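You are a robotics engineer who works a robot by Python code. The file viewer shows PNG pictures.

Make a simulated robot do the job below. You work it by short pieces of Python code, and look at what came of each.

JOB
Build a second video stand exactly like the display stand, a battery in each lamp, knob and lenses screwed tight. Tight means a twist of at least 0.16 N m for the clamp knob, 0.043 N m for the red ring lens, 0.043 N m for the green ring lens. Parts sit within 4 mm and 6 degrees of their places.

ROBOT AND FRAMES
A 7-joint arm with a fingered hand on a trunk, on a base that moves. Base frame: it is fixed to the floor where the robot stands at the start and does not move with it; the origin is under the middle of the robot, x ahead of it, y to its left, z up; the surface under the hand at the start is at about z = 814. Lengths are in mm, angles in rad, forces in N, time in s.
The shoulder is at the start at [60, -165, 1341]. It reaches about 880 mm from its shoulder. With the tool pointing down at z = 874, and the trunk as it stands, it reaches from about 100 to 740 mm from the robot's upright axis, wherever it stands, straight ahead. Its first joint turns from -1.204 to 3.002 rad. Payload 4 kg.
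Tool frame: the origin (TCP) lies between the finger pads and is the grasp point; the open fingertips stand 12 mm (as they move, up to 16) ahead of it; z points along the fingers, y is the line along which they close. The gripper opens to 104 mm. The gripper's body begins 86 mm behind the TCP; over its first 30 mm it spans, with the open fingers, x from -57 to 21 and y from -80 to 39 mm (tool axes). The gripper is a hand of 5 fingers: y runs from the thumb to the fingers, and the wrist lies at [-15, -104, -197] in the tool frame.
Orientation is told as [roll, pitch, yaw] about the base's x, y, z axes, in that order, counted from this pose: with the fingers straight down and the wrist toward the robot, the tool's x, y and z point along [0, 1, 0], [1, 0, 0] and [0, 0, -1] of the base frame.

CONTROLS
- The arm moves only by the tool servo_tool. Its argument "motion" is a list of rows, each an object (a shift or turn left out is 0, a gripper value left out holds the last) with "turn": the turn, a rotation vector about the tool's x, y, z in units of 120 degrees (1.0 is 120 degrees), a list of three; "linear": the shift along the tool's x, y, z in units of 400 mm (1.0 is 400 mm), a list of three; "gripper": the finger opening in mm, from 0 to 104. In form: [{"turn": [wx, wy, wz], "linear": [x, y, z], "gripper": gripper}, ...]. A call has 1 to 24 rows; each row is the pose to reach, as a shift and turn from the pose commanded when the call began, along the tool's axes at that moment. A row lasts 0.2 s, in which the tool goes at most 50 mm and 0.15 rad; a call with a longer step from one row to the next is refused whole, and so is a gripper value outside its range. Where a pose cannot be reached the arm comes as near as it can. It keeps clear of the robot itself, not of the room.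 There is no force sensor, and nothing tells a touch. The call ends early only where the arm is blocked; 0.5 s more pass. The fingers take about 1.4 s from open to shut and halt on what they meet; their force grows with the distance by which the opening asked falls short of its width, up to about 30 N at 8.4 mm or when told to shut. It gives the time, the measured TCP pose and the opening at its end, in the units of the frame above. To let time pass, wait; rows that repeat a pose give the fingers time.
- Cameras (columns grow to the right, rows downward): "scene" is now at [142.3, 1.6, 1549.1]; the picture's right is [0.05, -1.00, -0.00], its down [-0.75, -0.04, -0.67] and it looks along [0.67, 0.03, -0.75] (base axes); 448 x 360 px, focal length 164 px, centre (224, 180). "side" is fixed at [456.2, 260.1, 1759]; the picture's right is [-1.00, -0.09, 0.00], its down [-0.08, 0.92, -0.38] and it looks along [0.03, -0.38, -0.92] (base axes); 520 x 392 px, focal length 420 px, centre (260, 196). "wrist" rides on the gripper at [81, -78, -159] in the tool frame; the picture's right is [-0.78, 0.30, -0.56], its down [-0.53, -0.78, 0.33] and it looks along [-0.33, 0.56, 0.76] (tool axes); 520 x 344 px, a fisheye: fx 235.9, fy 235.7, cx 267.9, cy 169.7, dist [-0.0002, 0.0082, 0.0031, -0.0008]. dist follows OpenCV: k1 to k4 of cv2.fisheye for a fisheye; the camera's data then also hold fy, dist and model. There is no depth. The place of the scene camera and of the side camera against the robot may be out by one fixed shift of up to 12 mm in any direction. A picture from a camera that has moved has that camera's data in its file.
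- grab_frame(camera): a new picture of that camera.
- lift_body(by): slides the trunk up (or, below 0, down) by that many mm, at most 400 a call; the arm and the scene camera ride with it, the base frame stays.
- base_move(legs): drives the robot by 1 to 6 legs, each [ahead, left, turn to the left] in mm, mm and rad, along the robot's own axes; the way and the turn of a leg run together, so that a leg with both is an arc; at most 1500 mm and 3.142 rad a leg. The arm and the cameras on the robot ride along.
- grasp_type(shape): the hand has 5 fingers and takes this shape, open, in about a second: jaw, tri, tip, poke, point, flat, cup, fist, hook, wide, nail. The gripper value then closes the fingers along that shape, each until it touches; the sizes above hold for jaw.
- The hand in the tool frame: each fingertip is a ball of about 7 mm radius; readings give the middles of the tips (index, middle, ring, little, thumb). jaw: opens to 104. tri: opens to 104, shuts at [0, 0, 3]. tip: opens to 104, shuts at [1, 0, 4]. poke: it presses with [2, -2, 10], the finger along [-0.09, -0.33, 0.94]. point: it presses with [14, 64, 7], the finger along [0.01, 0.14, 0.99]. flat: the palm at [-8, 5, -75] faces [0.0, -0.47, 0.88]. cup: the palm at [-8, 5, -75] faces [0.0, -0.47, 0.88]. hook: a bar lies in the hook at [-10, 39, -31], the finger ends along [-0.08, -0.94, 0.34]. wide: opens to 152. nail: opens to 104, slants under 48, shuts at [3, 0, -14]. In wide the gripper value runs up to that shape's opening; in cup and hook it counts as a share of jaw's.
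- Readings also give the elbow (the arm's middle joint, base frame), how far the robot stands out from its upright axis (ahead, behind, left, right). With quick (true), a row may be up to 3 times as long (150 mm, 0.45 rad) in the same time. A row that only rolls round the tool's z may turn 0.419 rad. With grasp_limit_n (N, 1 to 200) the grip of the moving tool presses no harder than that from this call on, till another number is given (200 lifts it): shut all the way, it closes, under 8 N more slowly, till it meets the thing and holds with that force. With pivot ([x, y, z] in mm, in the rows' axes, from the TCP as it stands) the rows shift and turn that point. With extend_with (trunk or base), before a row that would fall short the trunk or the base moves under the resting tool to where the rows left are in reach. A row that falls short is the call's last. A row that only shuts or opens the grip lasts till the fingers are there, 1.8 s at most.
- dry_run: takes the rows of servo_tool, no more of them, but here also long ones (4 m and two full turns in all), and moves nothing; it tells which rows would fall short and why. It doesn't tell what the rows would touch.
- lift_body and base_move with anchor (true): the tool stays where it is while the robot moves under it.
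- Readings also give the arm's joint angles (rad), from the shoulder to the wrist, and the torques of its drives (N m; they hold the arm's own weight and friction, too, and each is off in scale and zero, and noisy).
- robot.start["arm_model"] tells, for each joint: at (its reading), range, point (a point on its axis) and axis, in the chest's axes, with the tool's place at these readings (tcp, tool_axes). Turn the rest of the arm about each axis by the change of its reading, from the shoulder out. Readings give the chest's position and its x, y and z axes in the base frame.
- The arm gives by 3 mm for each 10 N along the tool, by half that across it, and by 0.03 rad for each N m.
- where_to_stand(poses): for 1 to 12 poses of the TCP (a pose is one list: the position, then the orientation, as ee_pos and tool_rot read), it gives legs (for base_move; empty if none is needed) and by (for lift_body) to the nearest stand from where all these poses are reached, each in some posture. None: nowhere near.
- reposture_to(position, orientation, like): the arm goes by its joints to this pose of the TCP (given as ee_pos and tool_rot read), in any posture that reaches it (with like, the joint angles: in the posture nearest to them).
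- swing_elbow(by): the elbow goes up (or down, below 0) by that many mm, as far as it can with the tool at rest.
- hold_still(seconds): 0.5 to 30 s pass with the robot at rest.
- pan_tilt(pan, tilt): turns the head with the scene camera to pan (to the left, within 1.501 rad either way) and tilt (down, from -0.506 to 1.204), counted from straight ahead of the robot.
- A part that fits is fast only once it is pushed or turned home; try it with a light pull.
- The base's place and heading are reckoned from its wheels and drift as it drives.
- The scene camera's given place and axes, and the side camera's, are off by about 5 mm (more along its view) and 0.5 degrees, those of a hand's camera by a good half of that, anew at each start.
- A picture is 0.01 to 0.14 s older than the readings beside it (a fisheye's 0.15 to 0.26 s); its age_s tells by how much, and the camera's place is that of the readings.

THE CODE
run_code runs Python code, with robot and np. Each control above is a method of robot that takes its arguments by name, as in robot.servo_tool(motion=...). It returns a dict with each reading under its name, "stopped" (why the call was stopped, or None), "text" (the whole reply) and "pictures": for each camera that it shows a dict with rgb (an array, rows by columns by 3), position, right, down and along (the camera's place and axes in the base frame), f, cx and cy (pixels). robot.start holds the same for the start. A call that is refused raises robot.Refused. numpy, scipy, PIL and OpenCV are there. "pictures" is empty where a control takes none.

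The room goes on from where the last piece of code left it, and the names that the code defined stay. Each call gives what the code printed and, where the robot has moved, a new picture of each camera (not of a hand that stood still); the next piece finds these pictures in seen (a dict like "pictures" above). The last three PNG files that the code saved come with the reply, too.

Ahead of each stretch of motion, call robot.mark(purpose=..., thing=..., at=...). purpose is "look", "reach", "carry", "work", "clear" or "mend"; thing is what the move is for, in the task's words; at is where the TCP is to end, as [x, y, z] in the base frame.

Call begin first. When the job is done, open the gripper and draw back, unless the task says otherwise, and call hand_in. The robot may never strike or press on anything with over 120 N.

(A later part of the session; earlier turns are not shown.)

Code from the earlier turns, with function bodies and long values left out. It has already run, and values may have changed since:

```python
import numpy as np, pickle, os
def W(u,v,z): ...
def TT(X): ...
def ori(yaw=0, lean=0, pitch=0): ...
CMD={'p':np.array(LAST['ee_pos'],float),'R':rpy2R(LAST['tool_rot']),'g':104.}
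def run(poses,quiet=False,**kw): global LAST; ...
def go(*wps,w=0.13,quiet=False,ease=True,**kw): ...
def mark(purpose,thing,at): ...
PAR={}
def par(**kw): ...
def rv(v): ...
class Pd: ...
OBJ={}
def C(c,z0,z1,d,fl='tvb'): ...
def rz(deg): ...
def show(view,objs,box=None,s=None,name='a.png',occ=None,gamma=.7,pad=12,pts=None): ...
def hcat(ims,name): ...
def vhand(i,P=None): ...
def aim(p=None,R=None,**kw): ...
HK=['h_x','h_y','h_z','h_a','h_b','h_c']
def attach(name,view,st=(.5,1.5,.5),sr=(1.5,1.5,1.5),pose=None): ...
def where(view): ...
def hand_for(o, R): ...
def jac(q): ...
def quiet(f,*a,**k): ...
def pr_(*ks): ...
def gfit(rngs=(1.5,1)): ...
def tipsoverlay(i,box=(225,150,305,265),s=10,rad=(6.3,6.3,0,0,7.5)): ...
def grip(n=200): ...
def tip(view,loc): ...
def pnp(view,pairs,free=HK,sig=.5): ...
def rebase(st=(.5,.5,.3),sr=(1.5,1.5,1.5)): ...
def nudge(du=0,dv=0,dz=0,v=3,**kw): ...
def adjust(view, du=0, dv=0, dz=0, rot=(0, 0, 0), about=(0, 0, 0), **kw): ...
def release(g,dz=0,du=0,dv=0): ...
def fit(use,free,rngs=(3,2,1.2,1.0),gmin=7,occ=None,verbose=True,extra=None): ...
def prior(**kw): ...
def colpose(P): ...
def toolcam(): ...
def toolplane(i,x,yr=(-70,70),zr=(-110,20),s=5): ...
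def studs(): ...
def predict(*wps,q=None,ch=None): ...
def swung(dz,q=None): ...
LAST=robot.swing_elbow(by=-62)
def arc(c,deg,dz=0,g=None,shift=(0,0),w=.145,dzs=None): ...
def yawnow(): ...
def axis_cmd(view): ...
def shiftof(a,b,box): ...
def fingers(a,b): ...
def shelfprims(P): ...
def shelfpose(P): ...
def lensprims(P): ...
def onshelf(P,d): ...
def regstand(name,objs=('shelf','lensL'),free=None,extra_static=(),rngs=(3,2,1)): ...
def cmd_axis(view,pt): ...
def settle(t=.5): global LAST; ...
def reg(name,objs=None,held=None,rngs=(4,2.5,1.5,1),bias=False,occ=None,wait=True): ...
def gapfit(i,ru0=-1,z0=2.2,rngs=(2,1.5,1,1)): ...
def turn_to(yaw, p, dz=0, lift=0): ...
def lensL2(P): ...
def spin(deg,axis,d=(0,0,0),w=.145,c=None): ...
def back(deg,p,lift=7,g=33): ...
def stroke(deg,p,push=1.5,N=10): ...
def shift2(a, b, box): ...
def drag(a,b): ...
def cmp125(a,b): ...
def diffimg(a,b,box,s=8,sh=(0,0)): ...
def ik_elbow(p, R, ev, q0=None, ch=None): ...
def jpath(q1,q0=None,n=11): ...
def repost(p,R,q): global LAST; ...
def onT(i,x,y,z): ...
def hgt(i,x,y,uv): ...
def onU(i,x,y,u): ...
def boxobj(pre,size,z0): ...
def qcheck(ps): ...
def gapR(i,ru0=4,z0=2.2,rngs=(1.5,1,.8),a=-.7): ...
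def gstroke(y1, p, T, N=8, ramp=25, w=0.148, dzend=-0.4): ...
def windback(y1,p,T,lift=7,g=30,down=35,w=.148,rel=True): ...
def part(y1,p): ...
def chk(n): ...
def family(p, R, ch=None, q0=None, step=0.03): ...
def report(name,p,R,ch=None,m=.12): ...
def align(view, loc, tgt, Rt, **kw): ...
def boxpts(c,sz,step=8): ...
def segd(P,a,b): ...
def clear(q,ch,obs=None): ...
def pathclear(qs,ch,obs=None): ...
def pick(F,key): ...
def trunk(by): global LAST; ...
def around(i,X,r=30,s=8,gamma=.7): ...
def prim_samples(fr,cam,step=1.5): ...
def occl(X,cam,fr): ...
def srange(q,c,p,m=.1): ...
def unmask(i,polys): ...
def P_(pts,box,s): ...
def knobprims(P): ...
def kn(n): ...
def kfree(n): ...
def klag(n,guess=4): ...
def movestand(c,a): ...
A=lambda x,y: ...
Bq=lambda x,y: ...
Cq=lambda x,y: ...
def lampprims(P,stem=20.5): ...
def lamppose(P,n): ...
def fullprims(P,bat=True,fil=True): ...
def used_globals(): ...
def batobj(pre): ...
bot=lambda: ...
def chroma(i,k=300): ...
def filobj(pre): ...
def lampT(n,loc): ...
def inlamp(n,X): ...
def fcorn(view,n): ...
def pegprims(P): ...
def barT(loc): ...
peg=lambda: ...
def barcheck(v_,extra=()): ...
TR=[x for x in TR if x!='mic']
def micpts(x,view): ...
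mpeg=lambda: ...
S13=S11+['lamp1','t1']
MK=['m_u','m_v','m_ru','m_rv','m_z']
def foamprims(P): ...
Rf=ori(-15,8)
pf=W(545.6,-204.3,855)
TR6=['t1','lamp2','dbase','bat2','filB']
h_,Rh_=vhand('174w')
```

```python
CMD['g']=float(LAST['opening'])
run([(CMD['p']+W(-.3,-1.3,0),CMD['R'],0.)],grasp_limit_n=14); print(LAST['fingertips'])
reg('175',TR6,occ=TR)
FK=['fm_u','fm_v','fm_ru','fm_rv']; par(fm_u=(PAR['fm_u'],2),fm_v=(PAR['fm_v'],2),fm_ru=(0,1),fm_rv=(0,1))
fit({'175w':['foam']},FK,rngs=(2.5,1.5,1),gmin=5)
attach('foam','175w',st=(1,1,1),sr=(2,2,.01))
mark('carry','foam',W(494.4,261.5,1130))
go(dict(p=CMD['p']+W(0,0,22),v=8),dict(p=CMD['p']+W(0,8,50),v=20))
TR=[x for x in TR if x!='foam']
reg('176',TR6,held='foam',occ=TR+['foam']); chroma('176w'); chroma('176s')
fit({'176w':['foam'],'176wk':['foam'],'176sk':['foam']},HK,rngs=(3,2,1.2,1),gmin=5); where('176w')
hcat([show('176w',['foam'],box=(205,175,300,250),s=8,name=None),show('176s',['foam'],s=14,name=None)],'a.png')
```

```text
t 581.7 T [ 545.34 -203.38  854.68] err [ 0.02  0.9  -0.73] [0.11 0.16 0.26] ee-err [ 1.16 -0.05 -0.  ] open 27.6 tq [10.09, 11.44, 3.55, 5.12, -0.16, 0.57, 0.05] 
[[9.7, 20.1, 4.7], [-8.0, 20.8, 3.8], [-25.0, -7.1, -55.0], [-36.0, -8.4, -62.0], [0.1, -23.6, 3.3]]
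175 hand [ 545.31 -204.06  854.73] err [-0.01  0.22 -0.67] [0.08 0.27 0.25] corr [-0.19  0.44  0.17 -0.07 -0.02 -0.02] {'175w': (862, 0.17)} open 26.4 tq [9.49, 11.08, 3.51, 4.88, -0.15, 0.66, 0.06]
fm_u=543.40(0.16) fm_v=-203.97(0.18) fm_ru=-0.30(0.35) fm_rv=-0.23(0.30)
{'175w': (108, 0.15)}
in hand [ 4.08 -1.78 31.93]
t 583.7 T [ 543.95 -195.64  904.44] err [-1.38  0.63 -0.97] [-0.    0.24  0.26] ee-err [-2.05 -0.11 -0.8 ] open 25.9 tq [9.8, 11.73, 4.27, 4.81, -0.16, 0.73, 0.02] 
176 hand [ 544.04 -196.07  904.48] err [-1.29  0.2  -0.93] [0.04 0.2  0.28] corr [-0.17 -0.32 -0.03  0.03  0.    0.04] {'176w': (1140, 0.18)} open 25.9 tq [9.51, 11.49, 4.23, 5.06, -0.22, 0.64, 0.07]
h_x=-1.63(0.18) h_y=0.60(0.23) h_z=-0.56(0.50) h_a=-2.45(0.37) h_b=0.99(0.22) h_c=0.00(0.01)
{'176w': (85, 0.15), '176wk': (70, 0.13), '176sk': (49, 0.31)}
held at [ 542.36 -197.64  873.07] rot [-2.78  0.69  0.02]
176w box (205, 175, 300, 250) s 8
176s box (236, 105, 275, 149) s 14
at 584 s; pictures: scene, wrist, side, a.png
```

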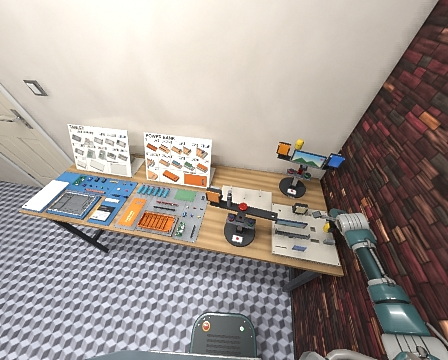

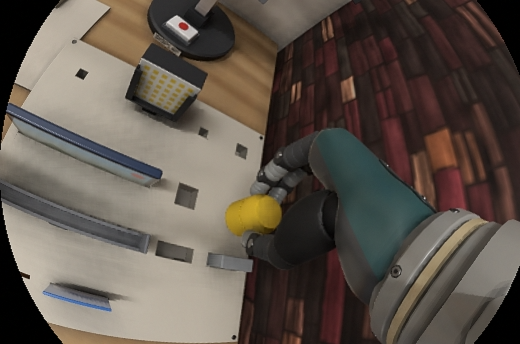

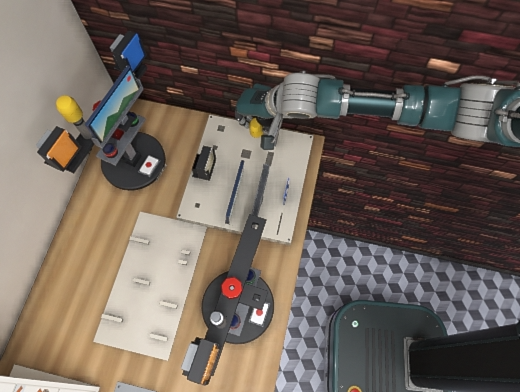

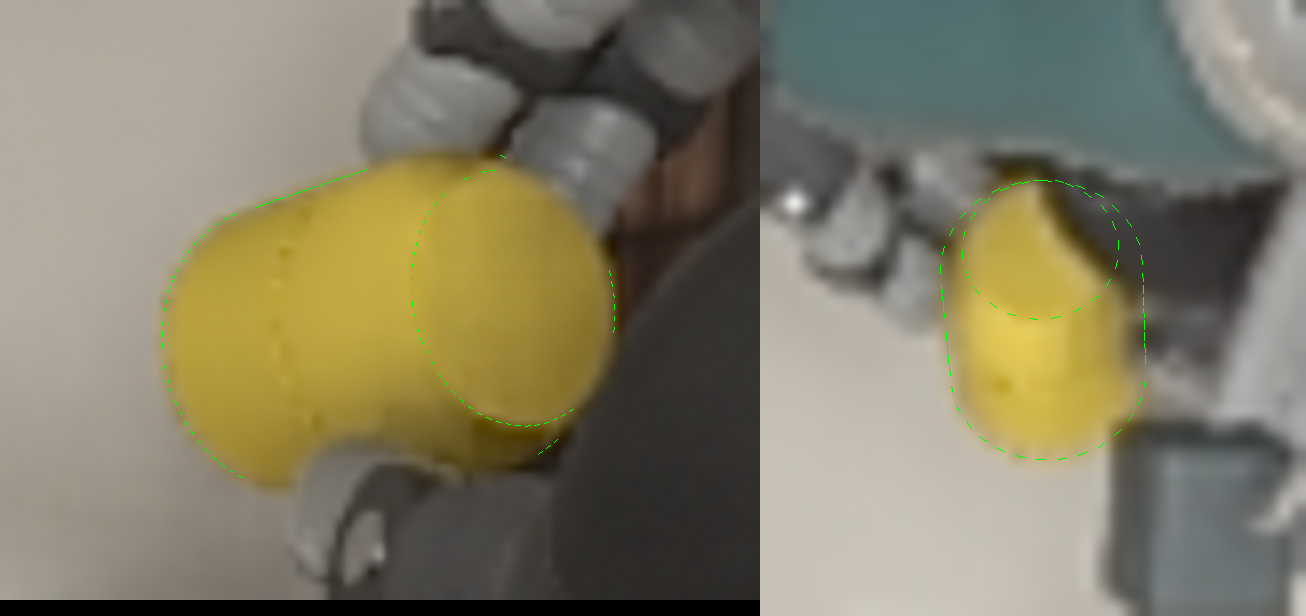

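```python
par(m_u=(494.4,.4),m_v=(261.6,.4),m_z=(1023.9,.3),m_ru=(0,.7),m_rv=(0,.7))
fit({'172w':['mic'],'173s':['mic'],'176s':['mic']},MK,rngs=(1.5,1),gmin=5,occ=['lamp1'])
def micT(z): o,R_=OBJ['mic'](Pd(PAR))[:2]; return np.array(o)+R_@[0,0,z]
print(micT(PAR['m_t']))
Rm_=rv(np.radians([PAR['m_ru'],PAR['m_rv'],0]))@rz(85)
pb,Rb=hand_for(micT(PAR['m_t']+7),Rm_); print(TT(pb))
wps=[dict(p=W(565,-150,965),b=35),dict(p=W(600,50,1110),R=ori(30,8),b=60),dict(p=pb+W(18,-26,14),R=Rb,b=22),dict(p=pb,v=20)]
qs=predict(*wps); pathclear(qs,np.array(LAST['chest position']))
go(*wps)
S14=S13+['mic']
reg('177',S13,held='foam',occ=S14+['foam'],bias=True); chroma('177w')
show('177w',S14+['foam'],box=(0,0,520,344),s=2,name='b.png')
fit({'176w':['foam'],'176wk':['foam'],'176sk':['foam'],'177w':['foam'],'177wk':['foam']},HK,rngs=(1.5,1),gmin=5); where('177w'); print(tip('177w',(0,0,0))-micT(PAR['m_t']),shift2('176w','177w',(226,196,282,232)))
hcat([show('177w',['foam','mic'],box=(170,175,300,260),s=8,name=None,occ=['lamp1']),show('176s',['mic'],s=14,name=None)],'a.png')
```

```text
m_u=494.53(0.19) m_v=261.91(0.15) m_ru=-0.21(0.14) m_rv=-0.42(0.19) m_z=1023.75(0.20)
{'172w': (183, 0.18), '173s': (86, 0.39), '176s': (86, 0.39)}
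[ 493.85  262.28 1118.08]
[ 493.63  263.73 1156.54]
end q [ 0.71  0.39 -0.6   1.91  0.9  -1.55 -0.24] elbow [ 297.65  -49.77 1178.32] min elbow v -165.0 min wrist v -144.0 limit margins [1.24 0.8  1.97 0.61 1.9  0.45 2.53]
clearance upper,fore,wrist,hand,cam [196. 178. 161.  92. 103.] at [16  2  2 16  1] of 17
t 587.9 T [ 494.5   263.77 1158.03] err [0.87 0.03 1.49] [ 0.08 -0.2   0.01] ee-err [-0.4   1.06  0.36] open 24.5 tq [15.83, 0.74, 4.38, 4.02, 0.22, 0.8, 0.13] 
177 hand [ 494.15  262.79 1157.13] err [ 0.52 -0.94  0.59] [ 0.22 -0.14 -0.03] corr [-0.23  1.51  0.03  0.03  0.05  0.02] {'177w': (1291, 0.2)} open 24.5 tq [16.02, 0.67, 4.18, 3.74, 0.22, 0.78, 0.06]
177w box (0, 0, 520, 344) s 2
h_x=-1.45(0.17) h_y=0.64(0.21) h_z=-0.56(0.46) h_a=-2.47(0.28) h_b=0.83(0.18) h_c=0.00(0.01)
{'176w': (86, 0.13), '176wk': (71, 0.24), '176sk': (51, 0.34), '177w': (80, 0.39), '177wk': (68, 0.5)}
held at [ 494.23  261.58 1125.65] rot [-0.31 -0.6  84.97]
[ 0.38 -0.7   7.57] (array([13.31, -1.1 ]), 0.73)
177w box (170, 175, 300, 260) s 8
176s box (198, 299, 238, 340) s 14
at 588 s; pictures: scene, wrist, side, b.png, a.png
```

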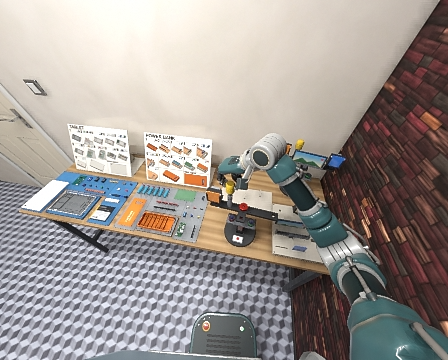

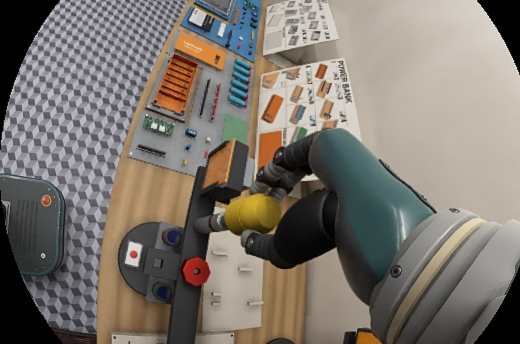

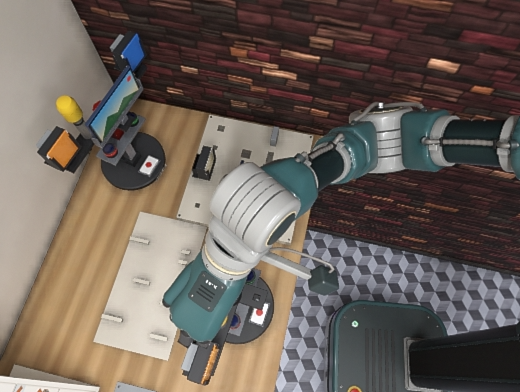

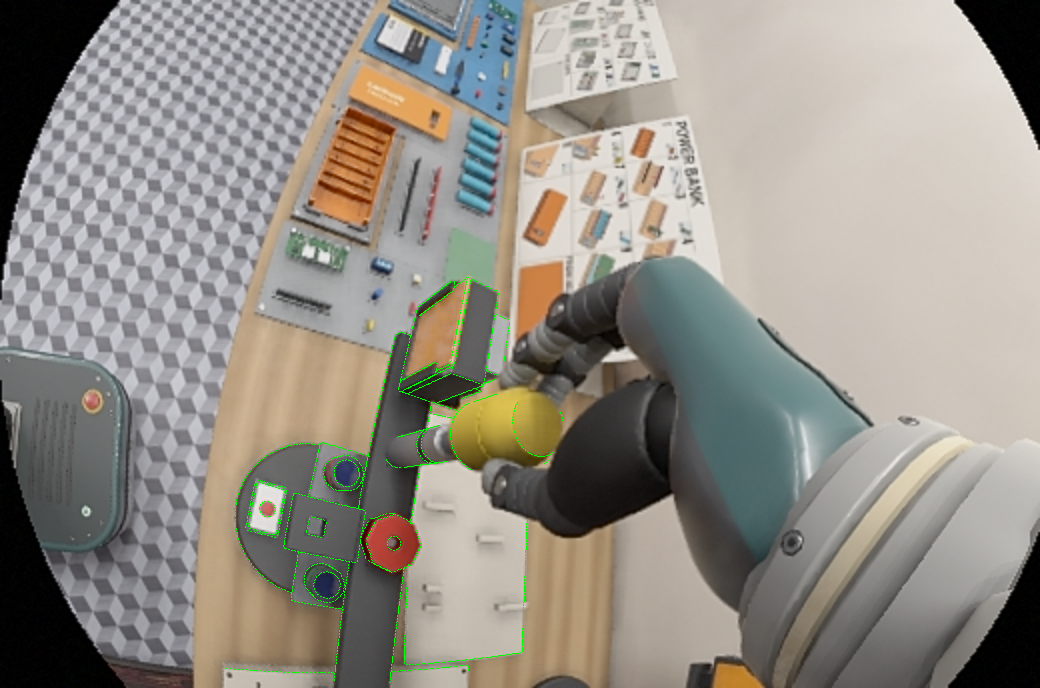

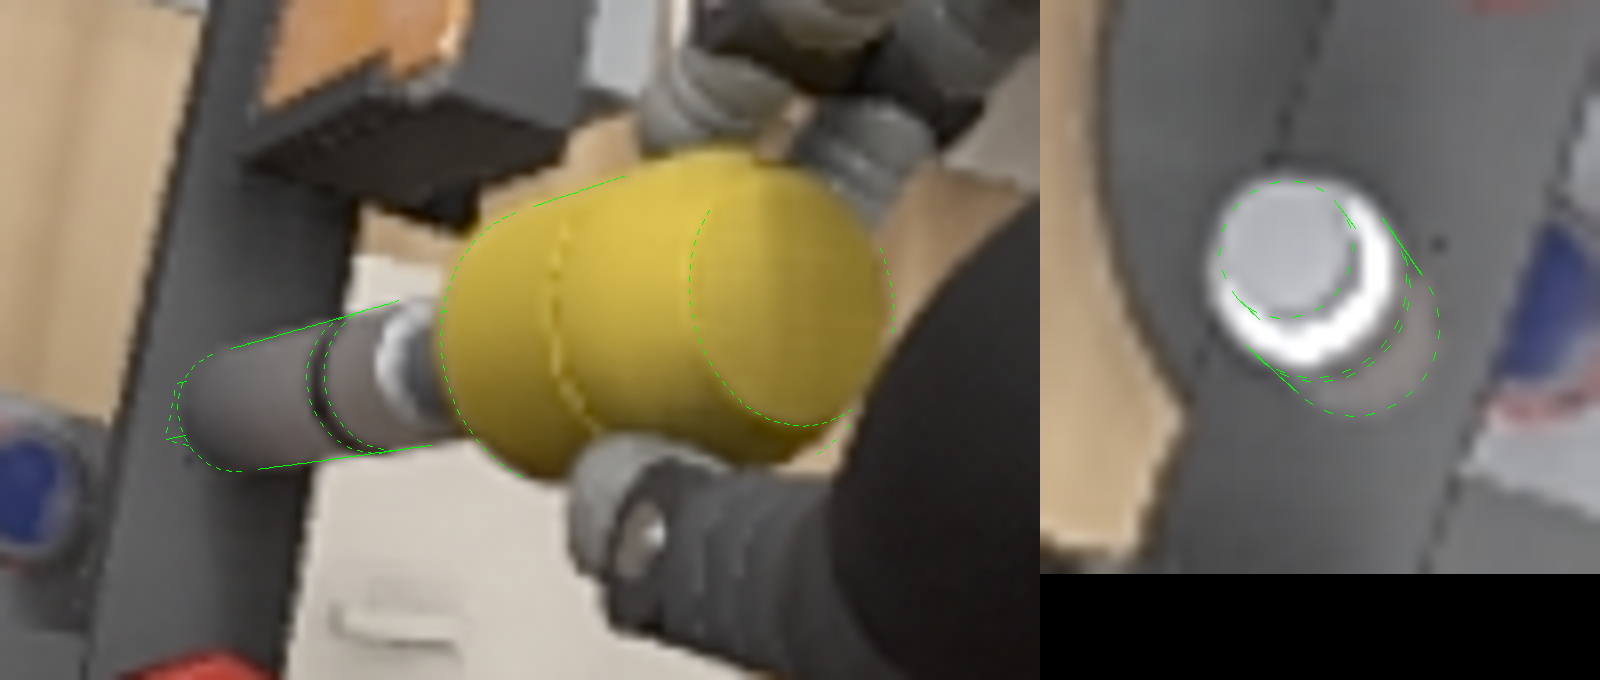

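```python
FU=[[(246,193),(264,191),(268,198),(250,200)],[(274,196),(284,206),(280,211),(270,201)],[(250,229),(274,229),(274,234),(262,234)]]
unmask('177w',FU[:2]); chroma('177w')
par(h_x=(PAR['h_x'],1),h_y=(PAR['h_y'],1),h_z=(PAR['h_z'],.5),h_a=(PAR['h_a'],2),h_b=(PAR['h_b'],2))
fit({'177w':['foam'],'177wk':['foam']},HK,rngs=(2,1.5,1),gmin=5); where('177w')
fit({'172w':['mic'],'173s':['mic'],'176s':['mic'],'177w':['mic']},MK,rngs=(1.2,1),gmin=5,occ=['lamp1','foam','bar'])
print(micT(PAR['m_t']),tip('177w',(0,0,0))-micT(PAR['m_t']))
hcat([show('177w',['foam','mic'],box=(205,180,295,245),s=9,name=None,occ=['lamp1']),show('177wk',['foam'],box=(205,180,295,245),s=9,name=None)],'a.png')
```

```text
h_x=-0.63(0.19) h_y=0.78(0.23) h_z=-0.01(0.37) h_a=-1.79(0.38) h_b=0.61(0.27) h_c=-0.00(0.01)
{'177w': (125, 0.22), '177wk': (112, 0.39)}
held at [ 493.57  261.97 1125.02] rot [ 0.4  -0.28 84.97]
m_u=494.34(0.20) m_v=261.91(0.14) m_ru=-0.15(0.14) m_rv=-0.18(0.19) m_z=1023.62(0.18)
{'172w': (171, 0.2), '173s': (78, 0.39), '176s': (78, 0.4), '177w': (99, 0.19)}
[ 494.06  262.16 1117.94] [-0.49 -0.19  7.08]
177w box (205, 180, 295, 245) s 9
177wk box (205, 180, 295, 245) s 9
at 588 s; pictures: a.png
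```

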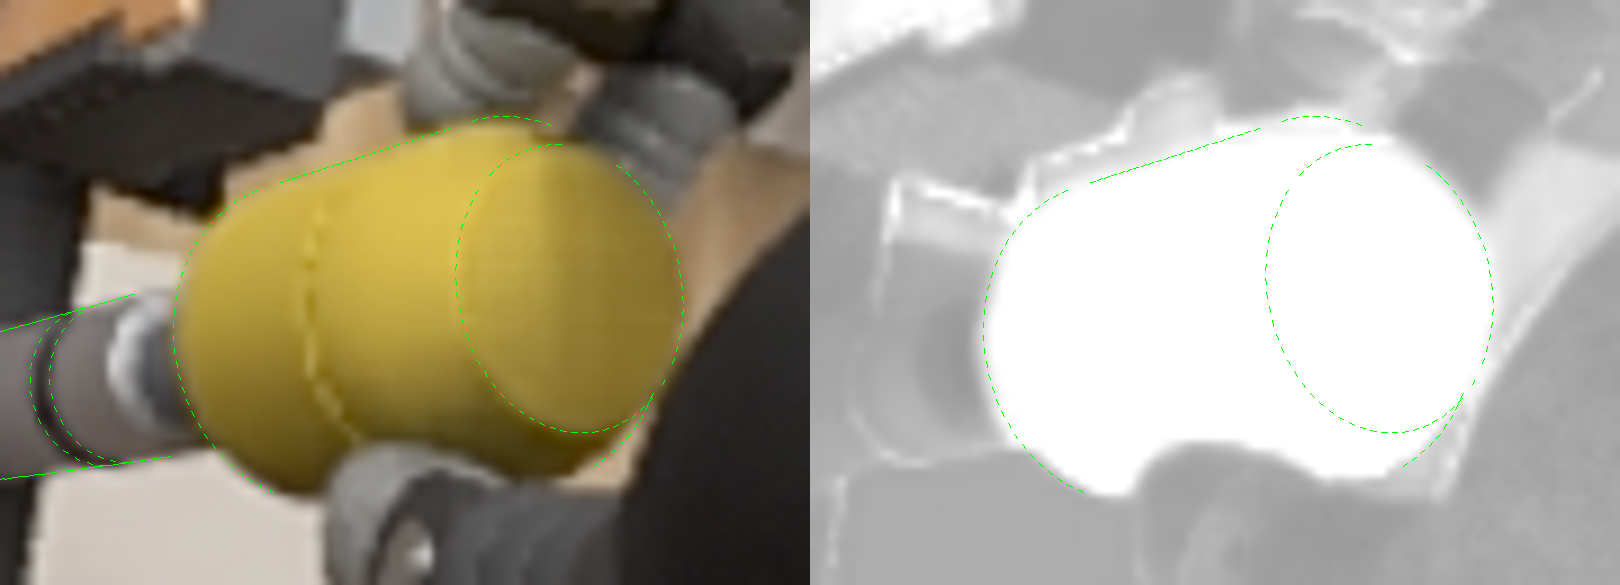

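```python
Rm_=rv(np.radians([PAR['m_ru'],PAR['m_rv'],0]))@rz(85)
go(align('177w',(0,0,0),micT(PAR['m_t']+2.2),Rm_,v=3))
reg('178',S14,held='foam',occ=S14+['foam']); unmask('178w',FU[:2]); chroma('178w')
fit({'177w':['foam'],'177wk':['foam'],'178w':['foam'],'178wk':['foam']},HK,rngs=(1.2,1),gmin=5); where('178w')
print(tip('178w',(0,0,0))-micT(PAR['m_t']),shift2('177w','178w',(228,196,262,230)))
show('178w',['foam','mic'],box=(185,180,295,245),s=10,name='a.png',occ=['lamp1']);
```

```text
shift [ 0.48  0.2  -4.88] rot [-0.59 -0.24  0.03]
t 589.1 T [ 496.43  264.97 1152.05] err [2.45 0.71 0.4 ] [0.04 0.07 0.06] ee-err [2.06 0.61 0.05] open 24.5 tq [16.23, 0.6, 4.24, 3.75, 0.17, 0.79, 0.04] 
178 hand [ 495.63  263.59 1152.03] err [ 1.65 -0.67  0.38] [ 0.07  0.1  -0.02] corr [-0.51  1.01 -0.7  -0.03  0.02  0.03] {'178w': (1405, 0.19)} open 24.5 tq [15.76, 1.01, 4.17, 3.83, 0.21, 0.8, 0.07]
h_x=-0.66(0.15) h_y=0.96(0.18) h_z=0.43(0.31) h_a=-1.57(0.29) h_b=0.56(0.19) h_c=-0.00(0.01)
{'177w': (125, 0.24), '177wk': (115, 0.34), '178w': (127, 0.25), '178wk': (102, 0.33)}
held at [ 495.18  262.51 1119.5 ] rot [ 0.02  0.39 85.  ]
[1.12 0.35 1.56] (array([ 0.85, -0.77]), 0.98)
178w box (185, 180, 295, 245) s 10
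at 590 s; pictures: scene, wrist, side, a.png
```

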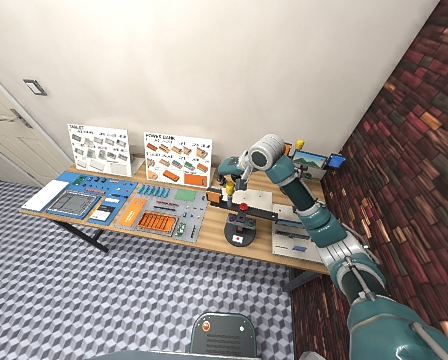

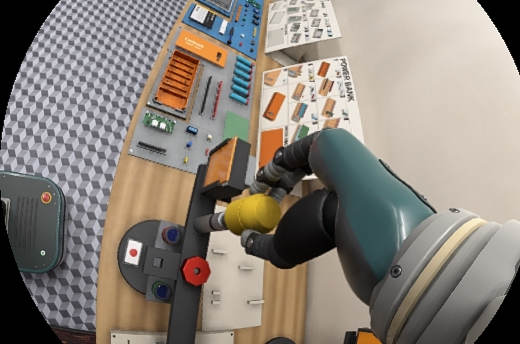

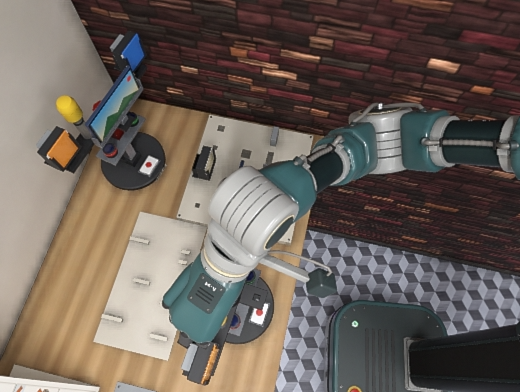

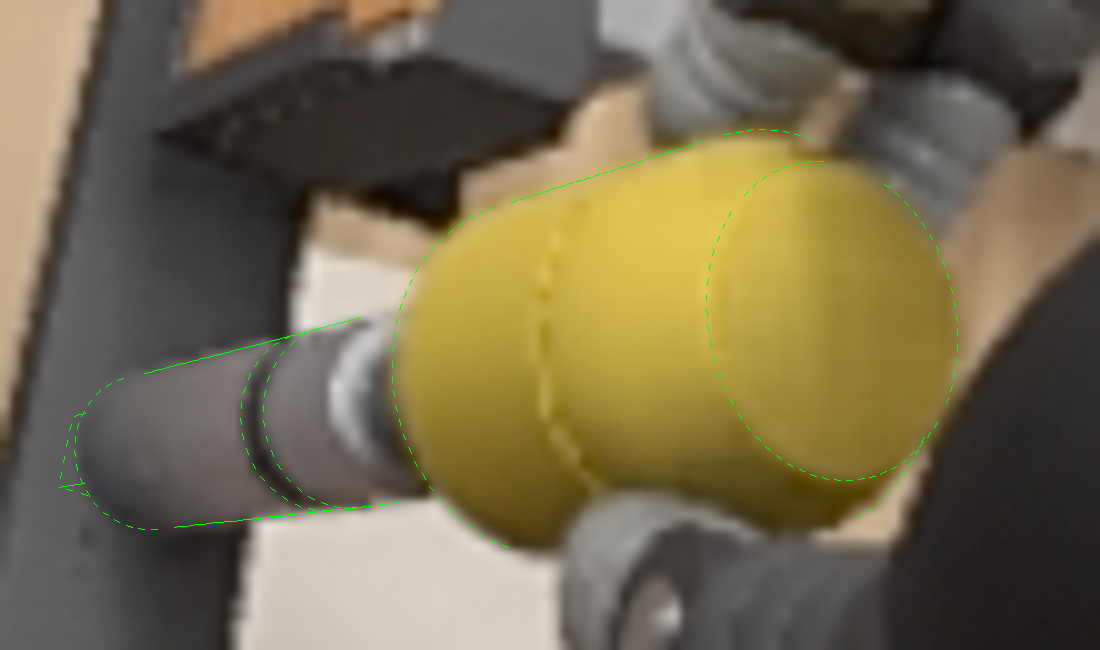

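```python
p1=CMD['p']+W(-1.1,-.35,-.2)
go(dict(p=p1,v=1.2),dict(p=p1-[0,0,3.4],v=1.2))
reg('179',S14,held='foam',occ=S14+['foam']); unmask('179w',FU[:2]); chroma('179w')
print(tip('179w',(0,0,0))-micT(PAR['m_t']),shift2('178w','179w',(236,196,282,230)))
show('179w',['foam','mic'],box=(185,180,295,245),s=10,name='a.png',occ=['lamp1']);
```

```text
t 590.9 T [ 494.21  263.34 1147.84] err [ 1.33 -0.57 -0.21] [0.19 0.03 0.02] ee-err [0.1  0.44 0.85] open 24.5 tq [15.18, 1.78, 4.32, 3.66, 0.21, 0.73, 0.01] 
179 hand [ 493.73  262.56 1148.21] err [ 0.85 -1.36  0.16] [ 0.11  0.07 -0.05] corr [ 0.08  0.83 -0.51 -0.03 -0.03  0.06] {'179w': (1399, 0.2)} open 24.4 tq [15.25, 1.42, 4.12, 3.58, 0.26, 0.62, 0.08]
[-0.76 -0.67 -2.27] (array([ 0.02, -0.06]), 1.0)
179w box (185, 180, 295, 245) s 10
at 591 s; pictures: scene, wrist, side, a.png
```

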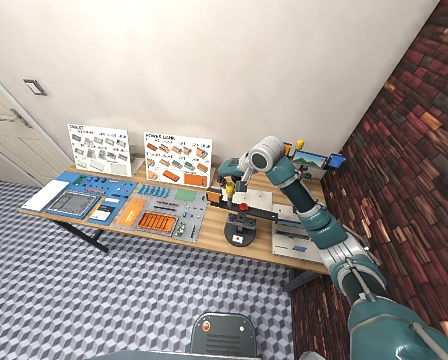

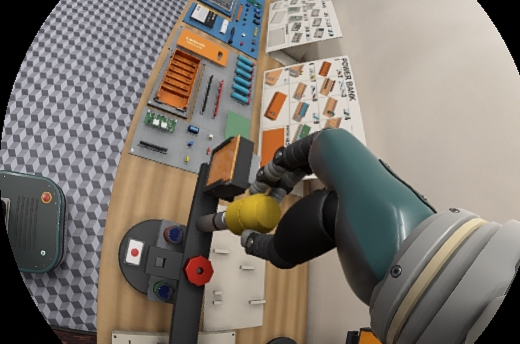

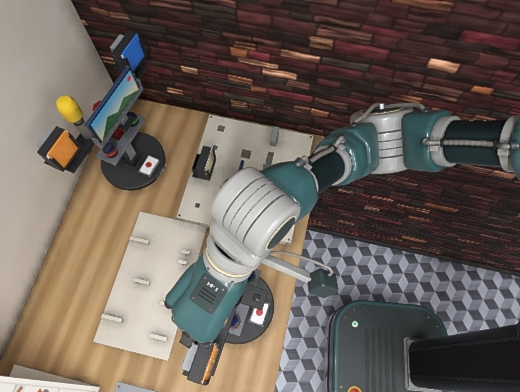

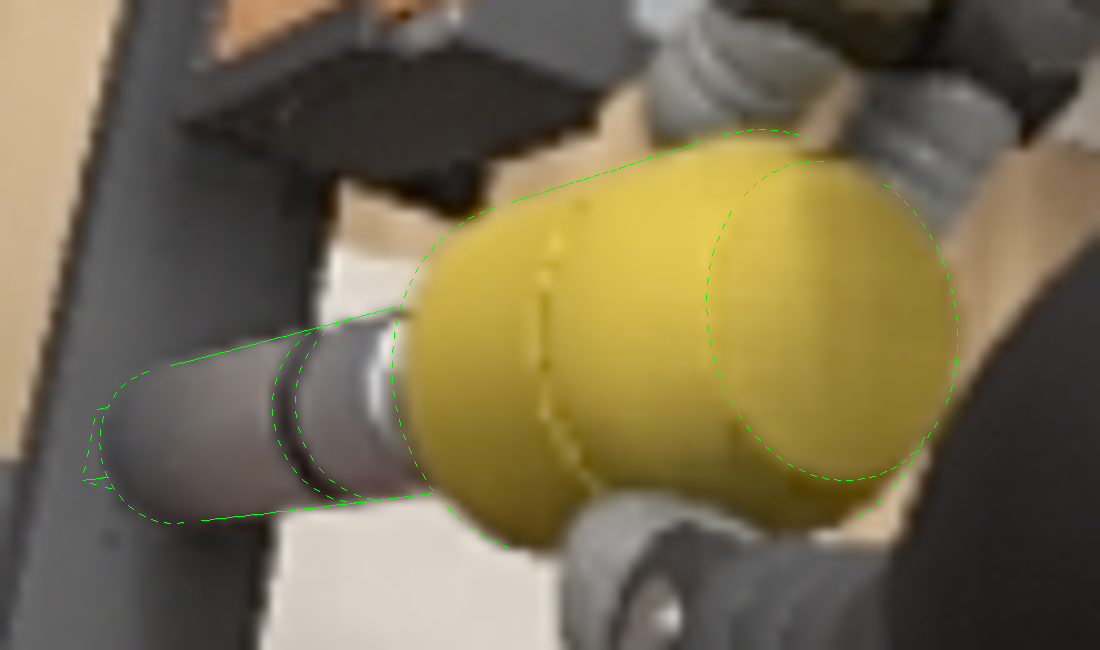

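```python
go(dict(p=CMD['p']+W(.7,.6,-2.5),v=2),dict(p=CMD['p']+W(.7,.6,-5),v=2.5))
lag=TT(LAST['ee_pos'])[2]-TT(CMD['p'])[2]
if LAST['joint torques'][3]>2.9 and lag<2.2: go(dict(p=CMD['p']+W(0,0,-12),v=5))
reg('180',S14,held='foam',occ=S14+['foam']); unmask('180w',FU[:2]); chroma('180w')
print(tip('180w',(0,0,0))-micT(74.3),shift2('179w','180w',(236,196,282,230)))
show('180w',['foam','mic'],box=(185,180,295,245),s=10,name='a.png',occ=['lamp1']);
# display foam height
cM=np.array([PAR['d_u'],PAR['d_v'],0])+rz(PAR['d_a'])@[0,58,0]
par(df_u=(cM[0],2),df_v=(cM[1],2),df_z=(1098,4))
OBJ['dfoam']=lambda P:((P.df_u,P.df_v,P.df_z),np.eye(3),foamprims(P))
fit({v_:['dfoam'] for v_ in('132w','142w','127s','2w','1w')},['df_u','df_v','df_z'],rngs=(3,2,1.2,1),occ=['dlampL'])
hcat([show(v_,['dfoam'],s=8,name=None) for v_ in('132w','2w','127s')],'b.png')
```

```text
t 592.3 T [ 494.63  264.   1141.68] err [ 1.05 -0.51 -1.37] [0.05 0.01 0.  ] ee-err [ 0.48  0.79 -0.85] open 23.5 tq [15.16, 0.56, 4.11, 4.33, 0.19, 0.73, 0.12] 
t 593.2 T [ 494.51  263.7  1131.41] err [ 0.93 -0.81  0.36] [ 0.08  0.15 -0.  ] ee-err [1.07 0.17 0.15] open 23.5 tq [15.53, 1.34, 4.12, 3.95, 0.23, 0.76, 0.02] 
180 hand [ 494.83  263.47 1130.94] err [ 1.25 -1.04 -0.11] [ 0.09  0.1  -0.01] corr [-0.25  0.9   0.21  0.02 -0.01  0.03] {'180w': (1359, 0.18)} open 23.5 tq [15.81, 1.41, 4.39, 4.22, 0.26, 0.73, 0.06]
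[0.26 0.29 0.5 ] (array([0.43, 0.83]), 0.91)
180w box (185, 180, 295, 245) s 10
df_u=846.26(0.22) df_v=-26.02(0.14) df_z=1095.77(0.09)
{'132w': (66, 0.21), '142w': (45, 0.31), '127s': (68, 0.23), '2w': (54, 0.21), '1w': (63, 0.18)}
132w box (380, 0, 450, 62) s 8
2w box (419, 52, 479, 109) s 8
127s box (43, 83, 95, 135) s 8
at 594 s; pictures: scene, wrist, side, a.png, b.png
```

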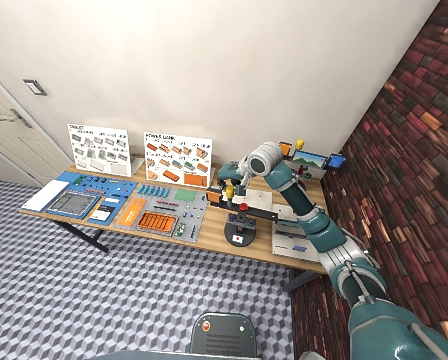

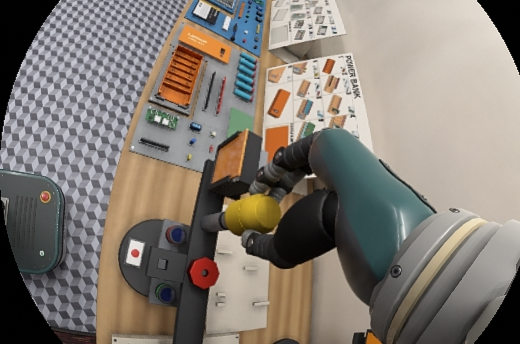

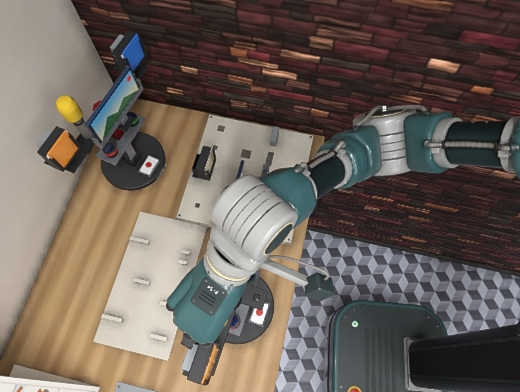

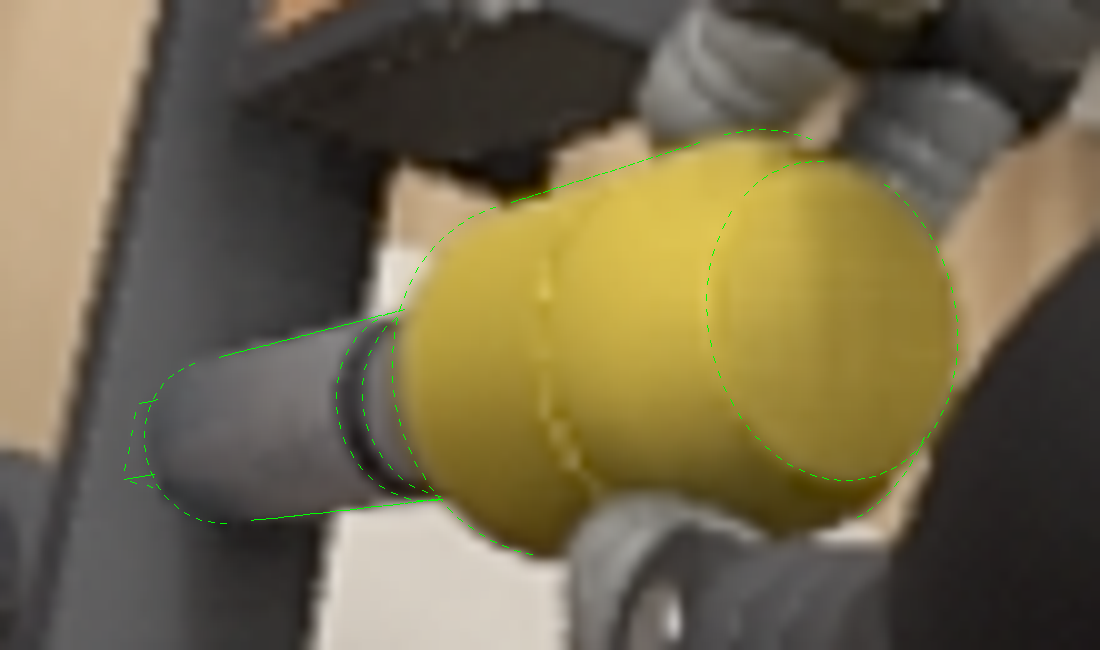

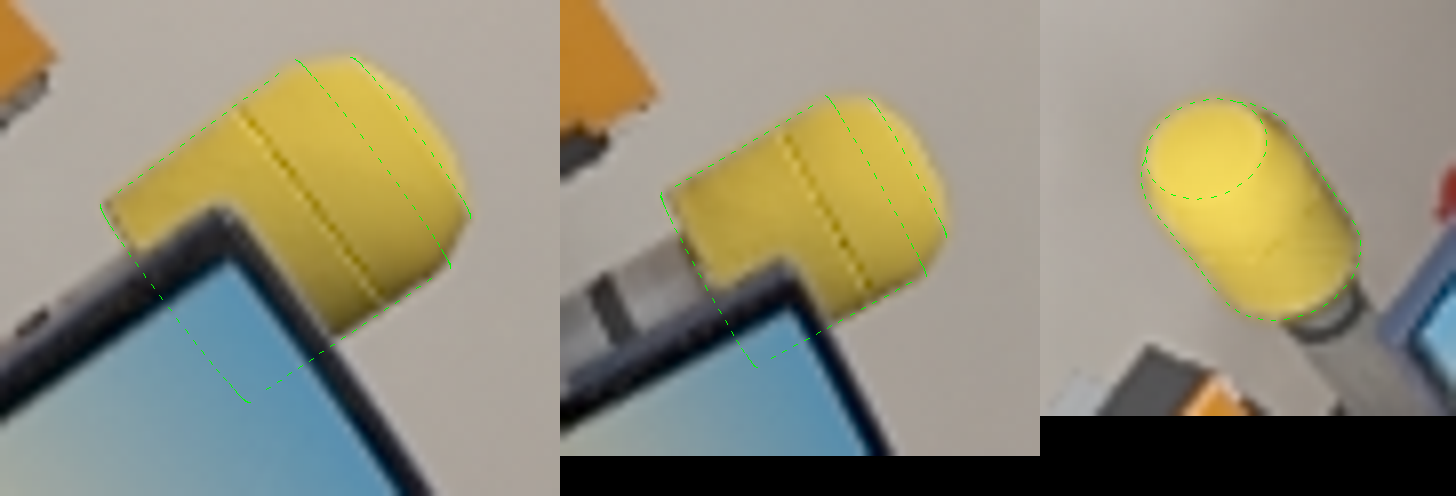

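```python
mark('work','foam',CMD['p']-[0,0,6])
nudge(du=-.2,dv=-.2,dz=-6.3,v=2.2)
reg('181',S14,held='foam',occ=S14+['foam']); unmask('181w',FU[:2]); chroma('181w')
print(tip('181w',(0,0,0)),shift2('180w','181w',(236,196,282,230)))
show('181w',['foam','mic'],box=(185,180,295,245),s=10,name='a.png',occ=['lamp1']);
```

```text
t 594.8 T [ 494.97  263.61 1126.3 ] err [ 1.58 -0.7   1.55] [ 0.19 -0.    0.01] ee-err [-0.4   0.04  2.35] open 24.2 tq [13.01, 0.96, 2.63, 3.44, 0.44, 0.21, 0.09] 
181 hand [ 494.28  263.61 1126.76] err [ 0.9  -0.7   2.01] [0.25 0.01 0.  ] corr [ 0.2   0.47 -0.01 -0.01  0.    0.05] {'181w': (1356, 0.18)} open 23.5 tq [13.26, 0.92, 2.69, 3.43, 0.5, 0.23, 0.11]
[ 493.88  262.63 1094.22] (array([0.64, 0.15]), 0.96)
181w box (185, 180, 295, 245) s 10
at 595 s; pictures: scene, wrist, side, a.png
```

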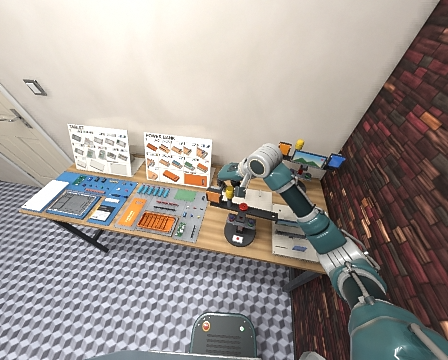

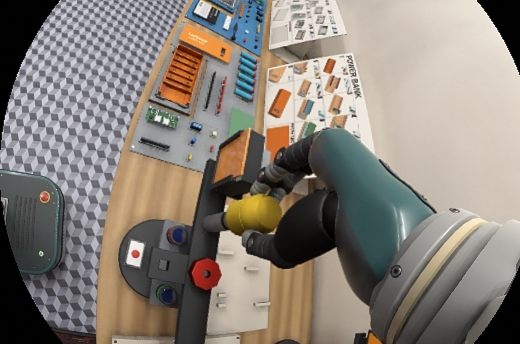

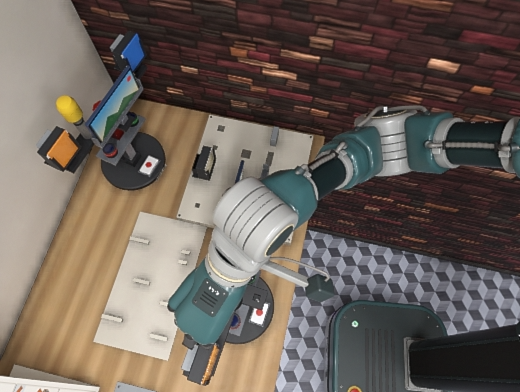

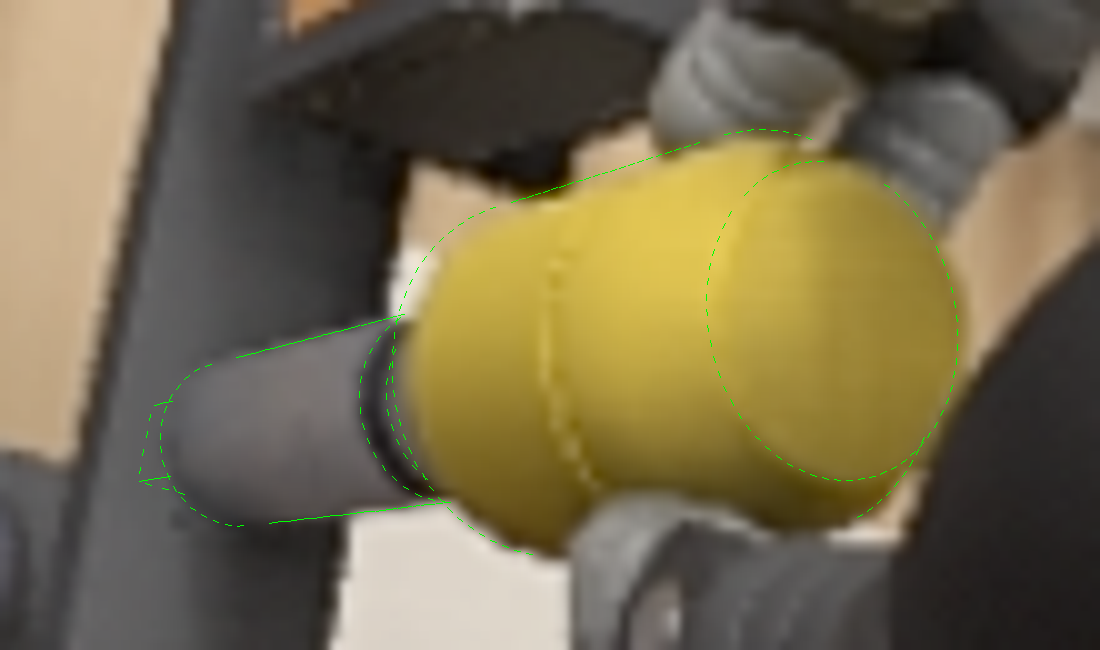

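```python
nudge(dz=-1.3,v=2)
nudge(dz=7.3,v=3)
reg('182',S14,held='foam',occ=S14+['foam']); unmask('182w',FU[:2]); chroma('182w')
print(tip('182w',(0,0,0)),shift2('180w','182w',(236,196,282,230)))
show('182w',['foam','mic'],box=(185,180,295,245),s=10,name='a.png',occ=['lamp1']);
```

```text
t 595.7 T [ 495.27  263.64 1126.33] err [ 1.89 -0.67  2.88] [ 0.22 -0.01  0.06] ee-err [-0.11  0.18  3.55] open 23.5 tq [13.36, 1.34, 2.75, 2.82, 0.35, 0.14, 0.06] 
t 596.8 T [ 495.2   264.04 1128.82] err [ 1.82 -0.27 -1.93] [0.14 0.07 0.01] ee-err [ 0.24 -0.18 -1.25] open 23.7 tq [15.9, 0.85, 4.34, 4.14, 0.41, 0.6, 0.06] 
182 hand [ 494.94  263.28 1129.6 ] err [ 1.56 -1.04 -1.15] [ 0.09  0.12 -0.04] corr [ 0.23  0.46 -0.37 -0.01 -0.04 -0.02] {'182w': (1360, 0.18)} open 23.8 tq [15.38, 0.97, 4.22, 4.34, 0.32, 0.7, 0.11]
[ 494.48  262.21 1097.07] (array([-0.14,  0.03]), 0.98)
182w box (185, 180, 295, 245) s 10
at 597 s; pictures: scene, wrist, side, a.png
```

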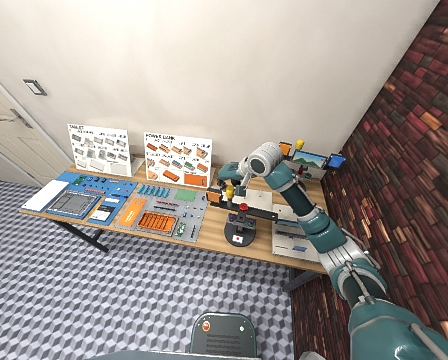

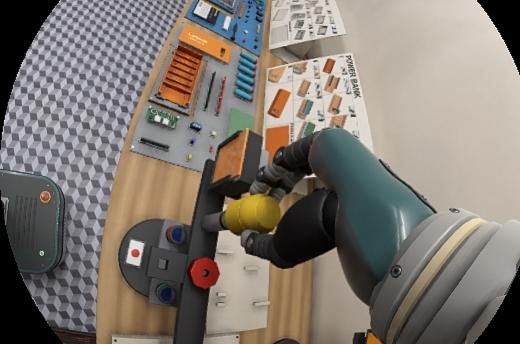

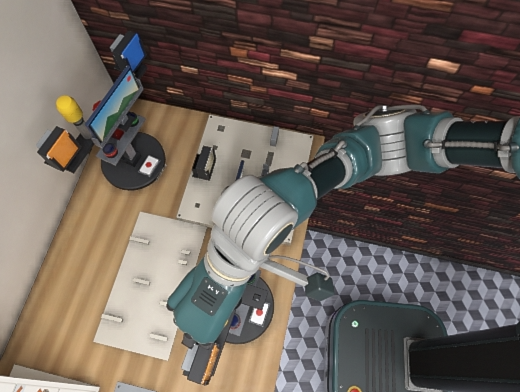

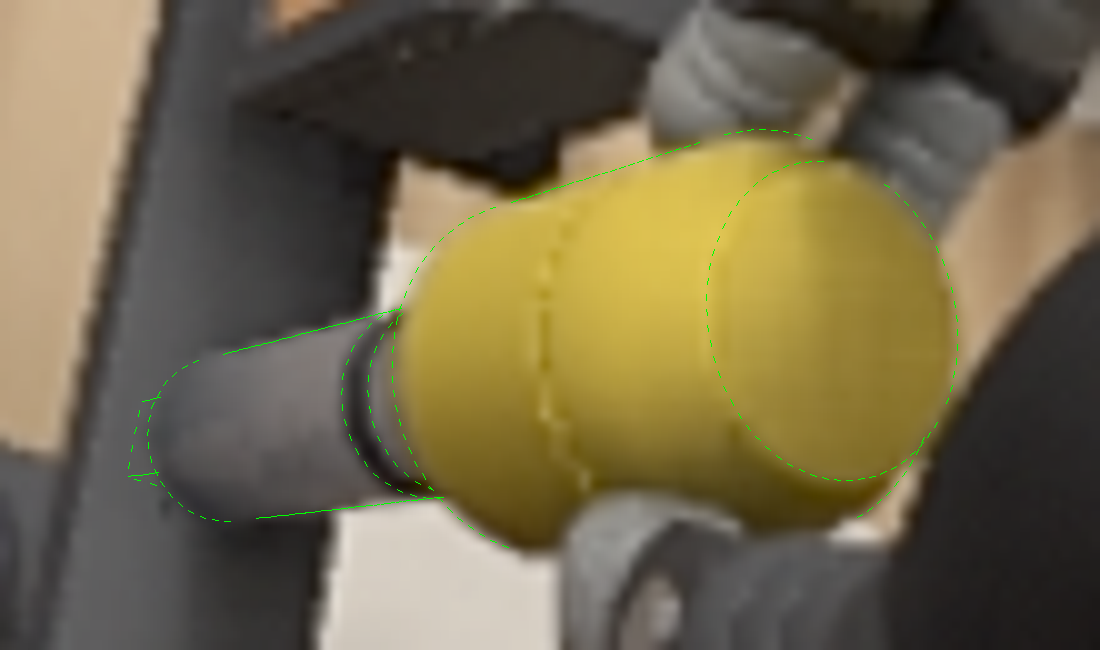

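```python
mark('work','foam',CMD['p']+[0,0,21])
nudge(dz=5,v=4); print(LAST['joint torques'])
if LAST['joint torques'][3]<5.2:
    nudge(du=-.3,dz=16.5,v=7)
reg('183',S14,held='foam',occ=S14+['foam']); unmask('183w',FU[:2]); chroma('183w')
print(tip('183w',(0,0,0))-micT(PAR['m_t']),shift2('180w','183w',(236,196,282,230)))
show('183w',['foam','mic'],box=(185,180,295,245),s=10,name='a.png',occ=['lamp1']);
```

```text
t 598.0 T [ 495.15  262.56 1135.23] err [ 1.77 -1.75 -0.52] [ 0.09  0.05 -0.  ] ee-err [ 0.69  0.19 -0.15] open 23.8 tq [14.86, 1.64, 4.37, 4.31, 0.38, 0.64, 0.06] 
[14.86, 1.64, 4.37, 4.31, 0.38, 0.64, 0.06]
t 599.0 T [ 492.82  262.96 1151.21] err [-0.26 -1.35 -1.04] [0.06 0.1  0.03] ee-err [-0.28 -0.8  -0.15] open 23.7 tq [15.99, 0.32, 4.39, 3.71, 0.27, 0.7, 0.11] 
183 hand [ 493.23  262.9  1151.28] err [ 0.15 -1.41 -0.97] [ 0.06  0.12 -0.01] corr [-0.18  0.53 -0.14  0.05  0.04  0.01] {'183w': (1394, 0.18)} open 23.7 tq [16.16, 0.92, 4.11, 4.02, 0.23, 0.8, 0.08]
[-1.29 -0.36  0.81] (array([-0.5 , -0.62]), 0.89)
183w box (185, 180, 295, 245) s 10
at 600 s; pictures: scene, wrist, side, a.png
```

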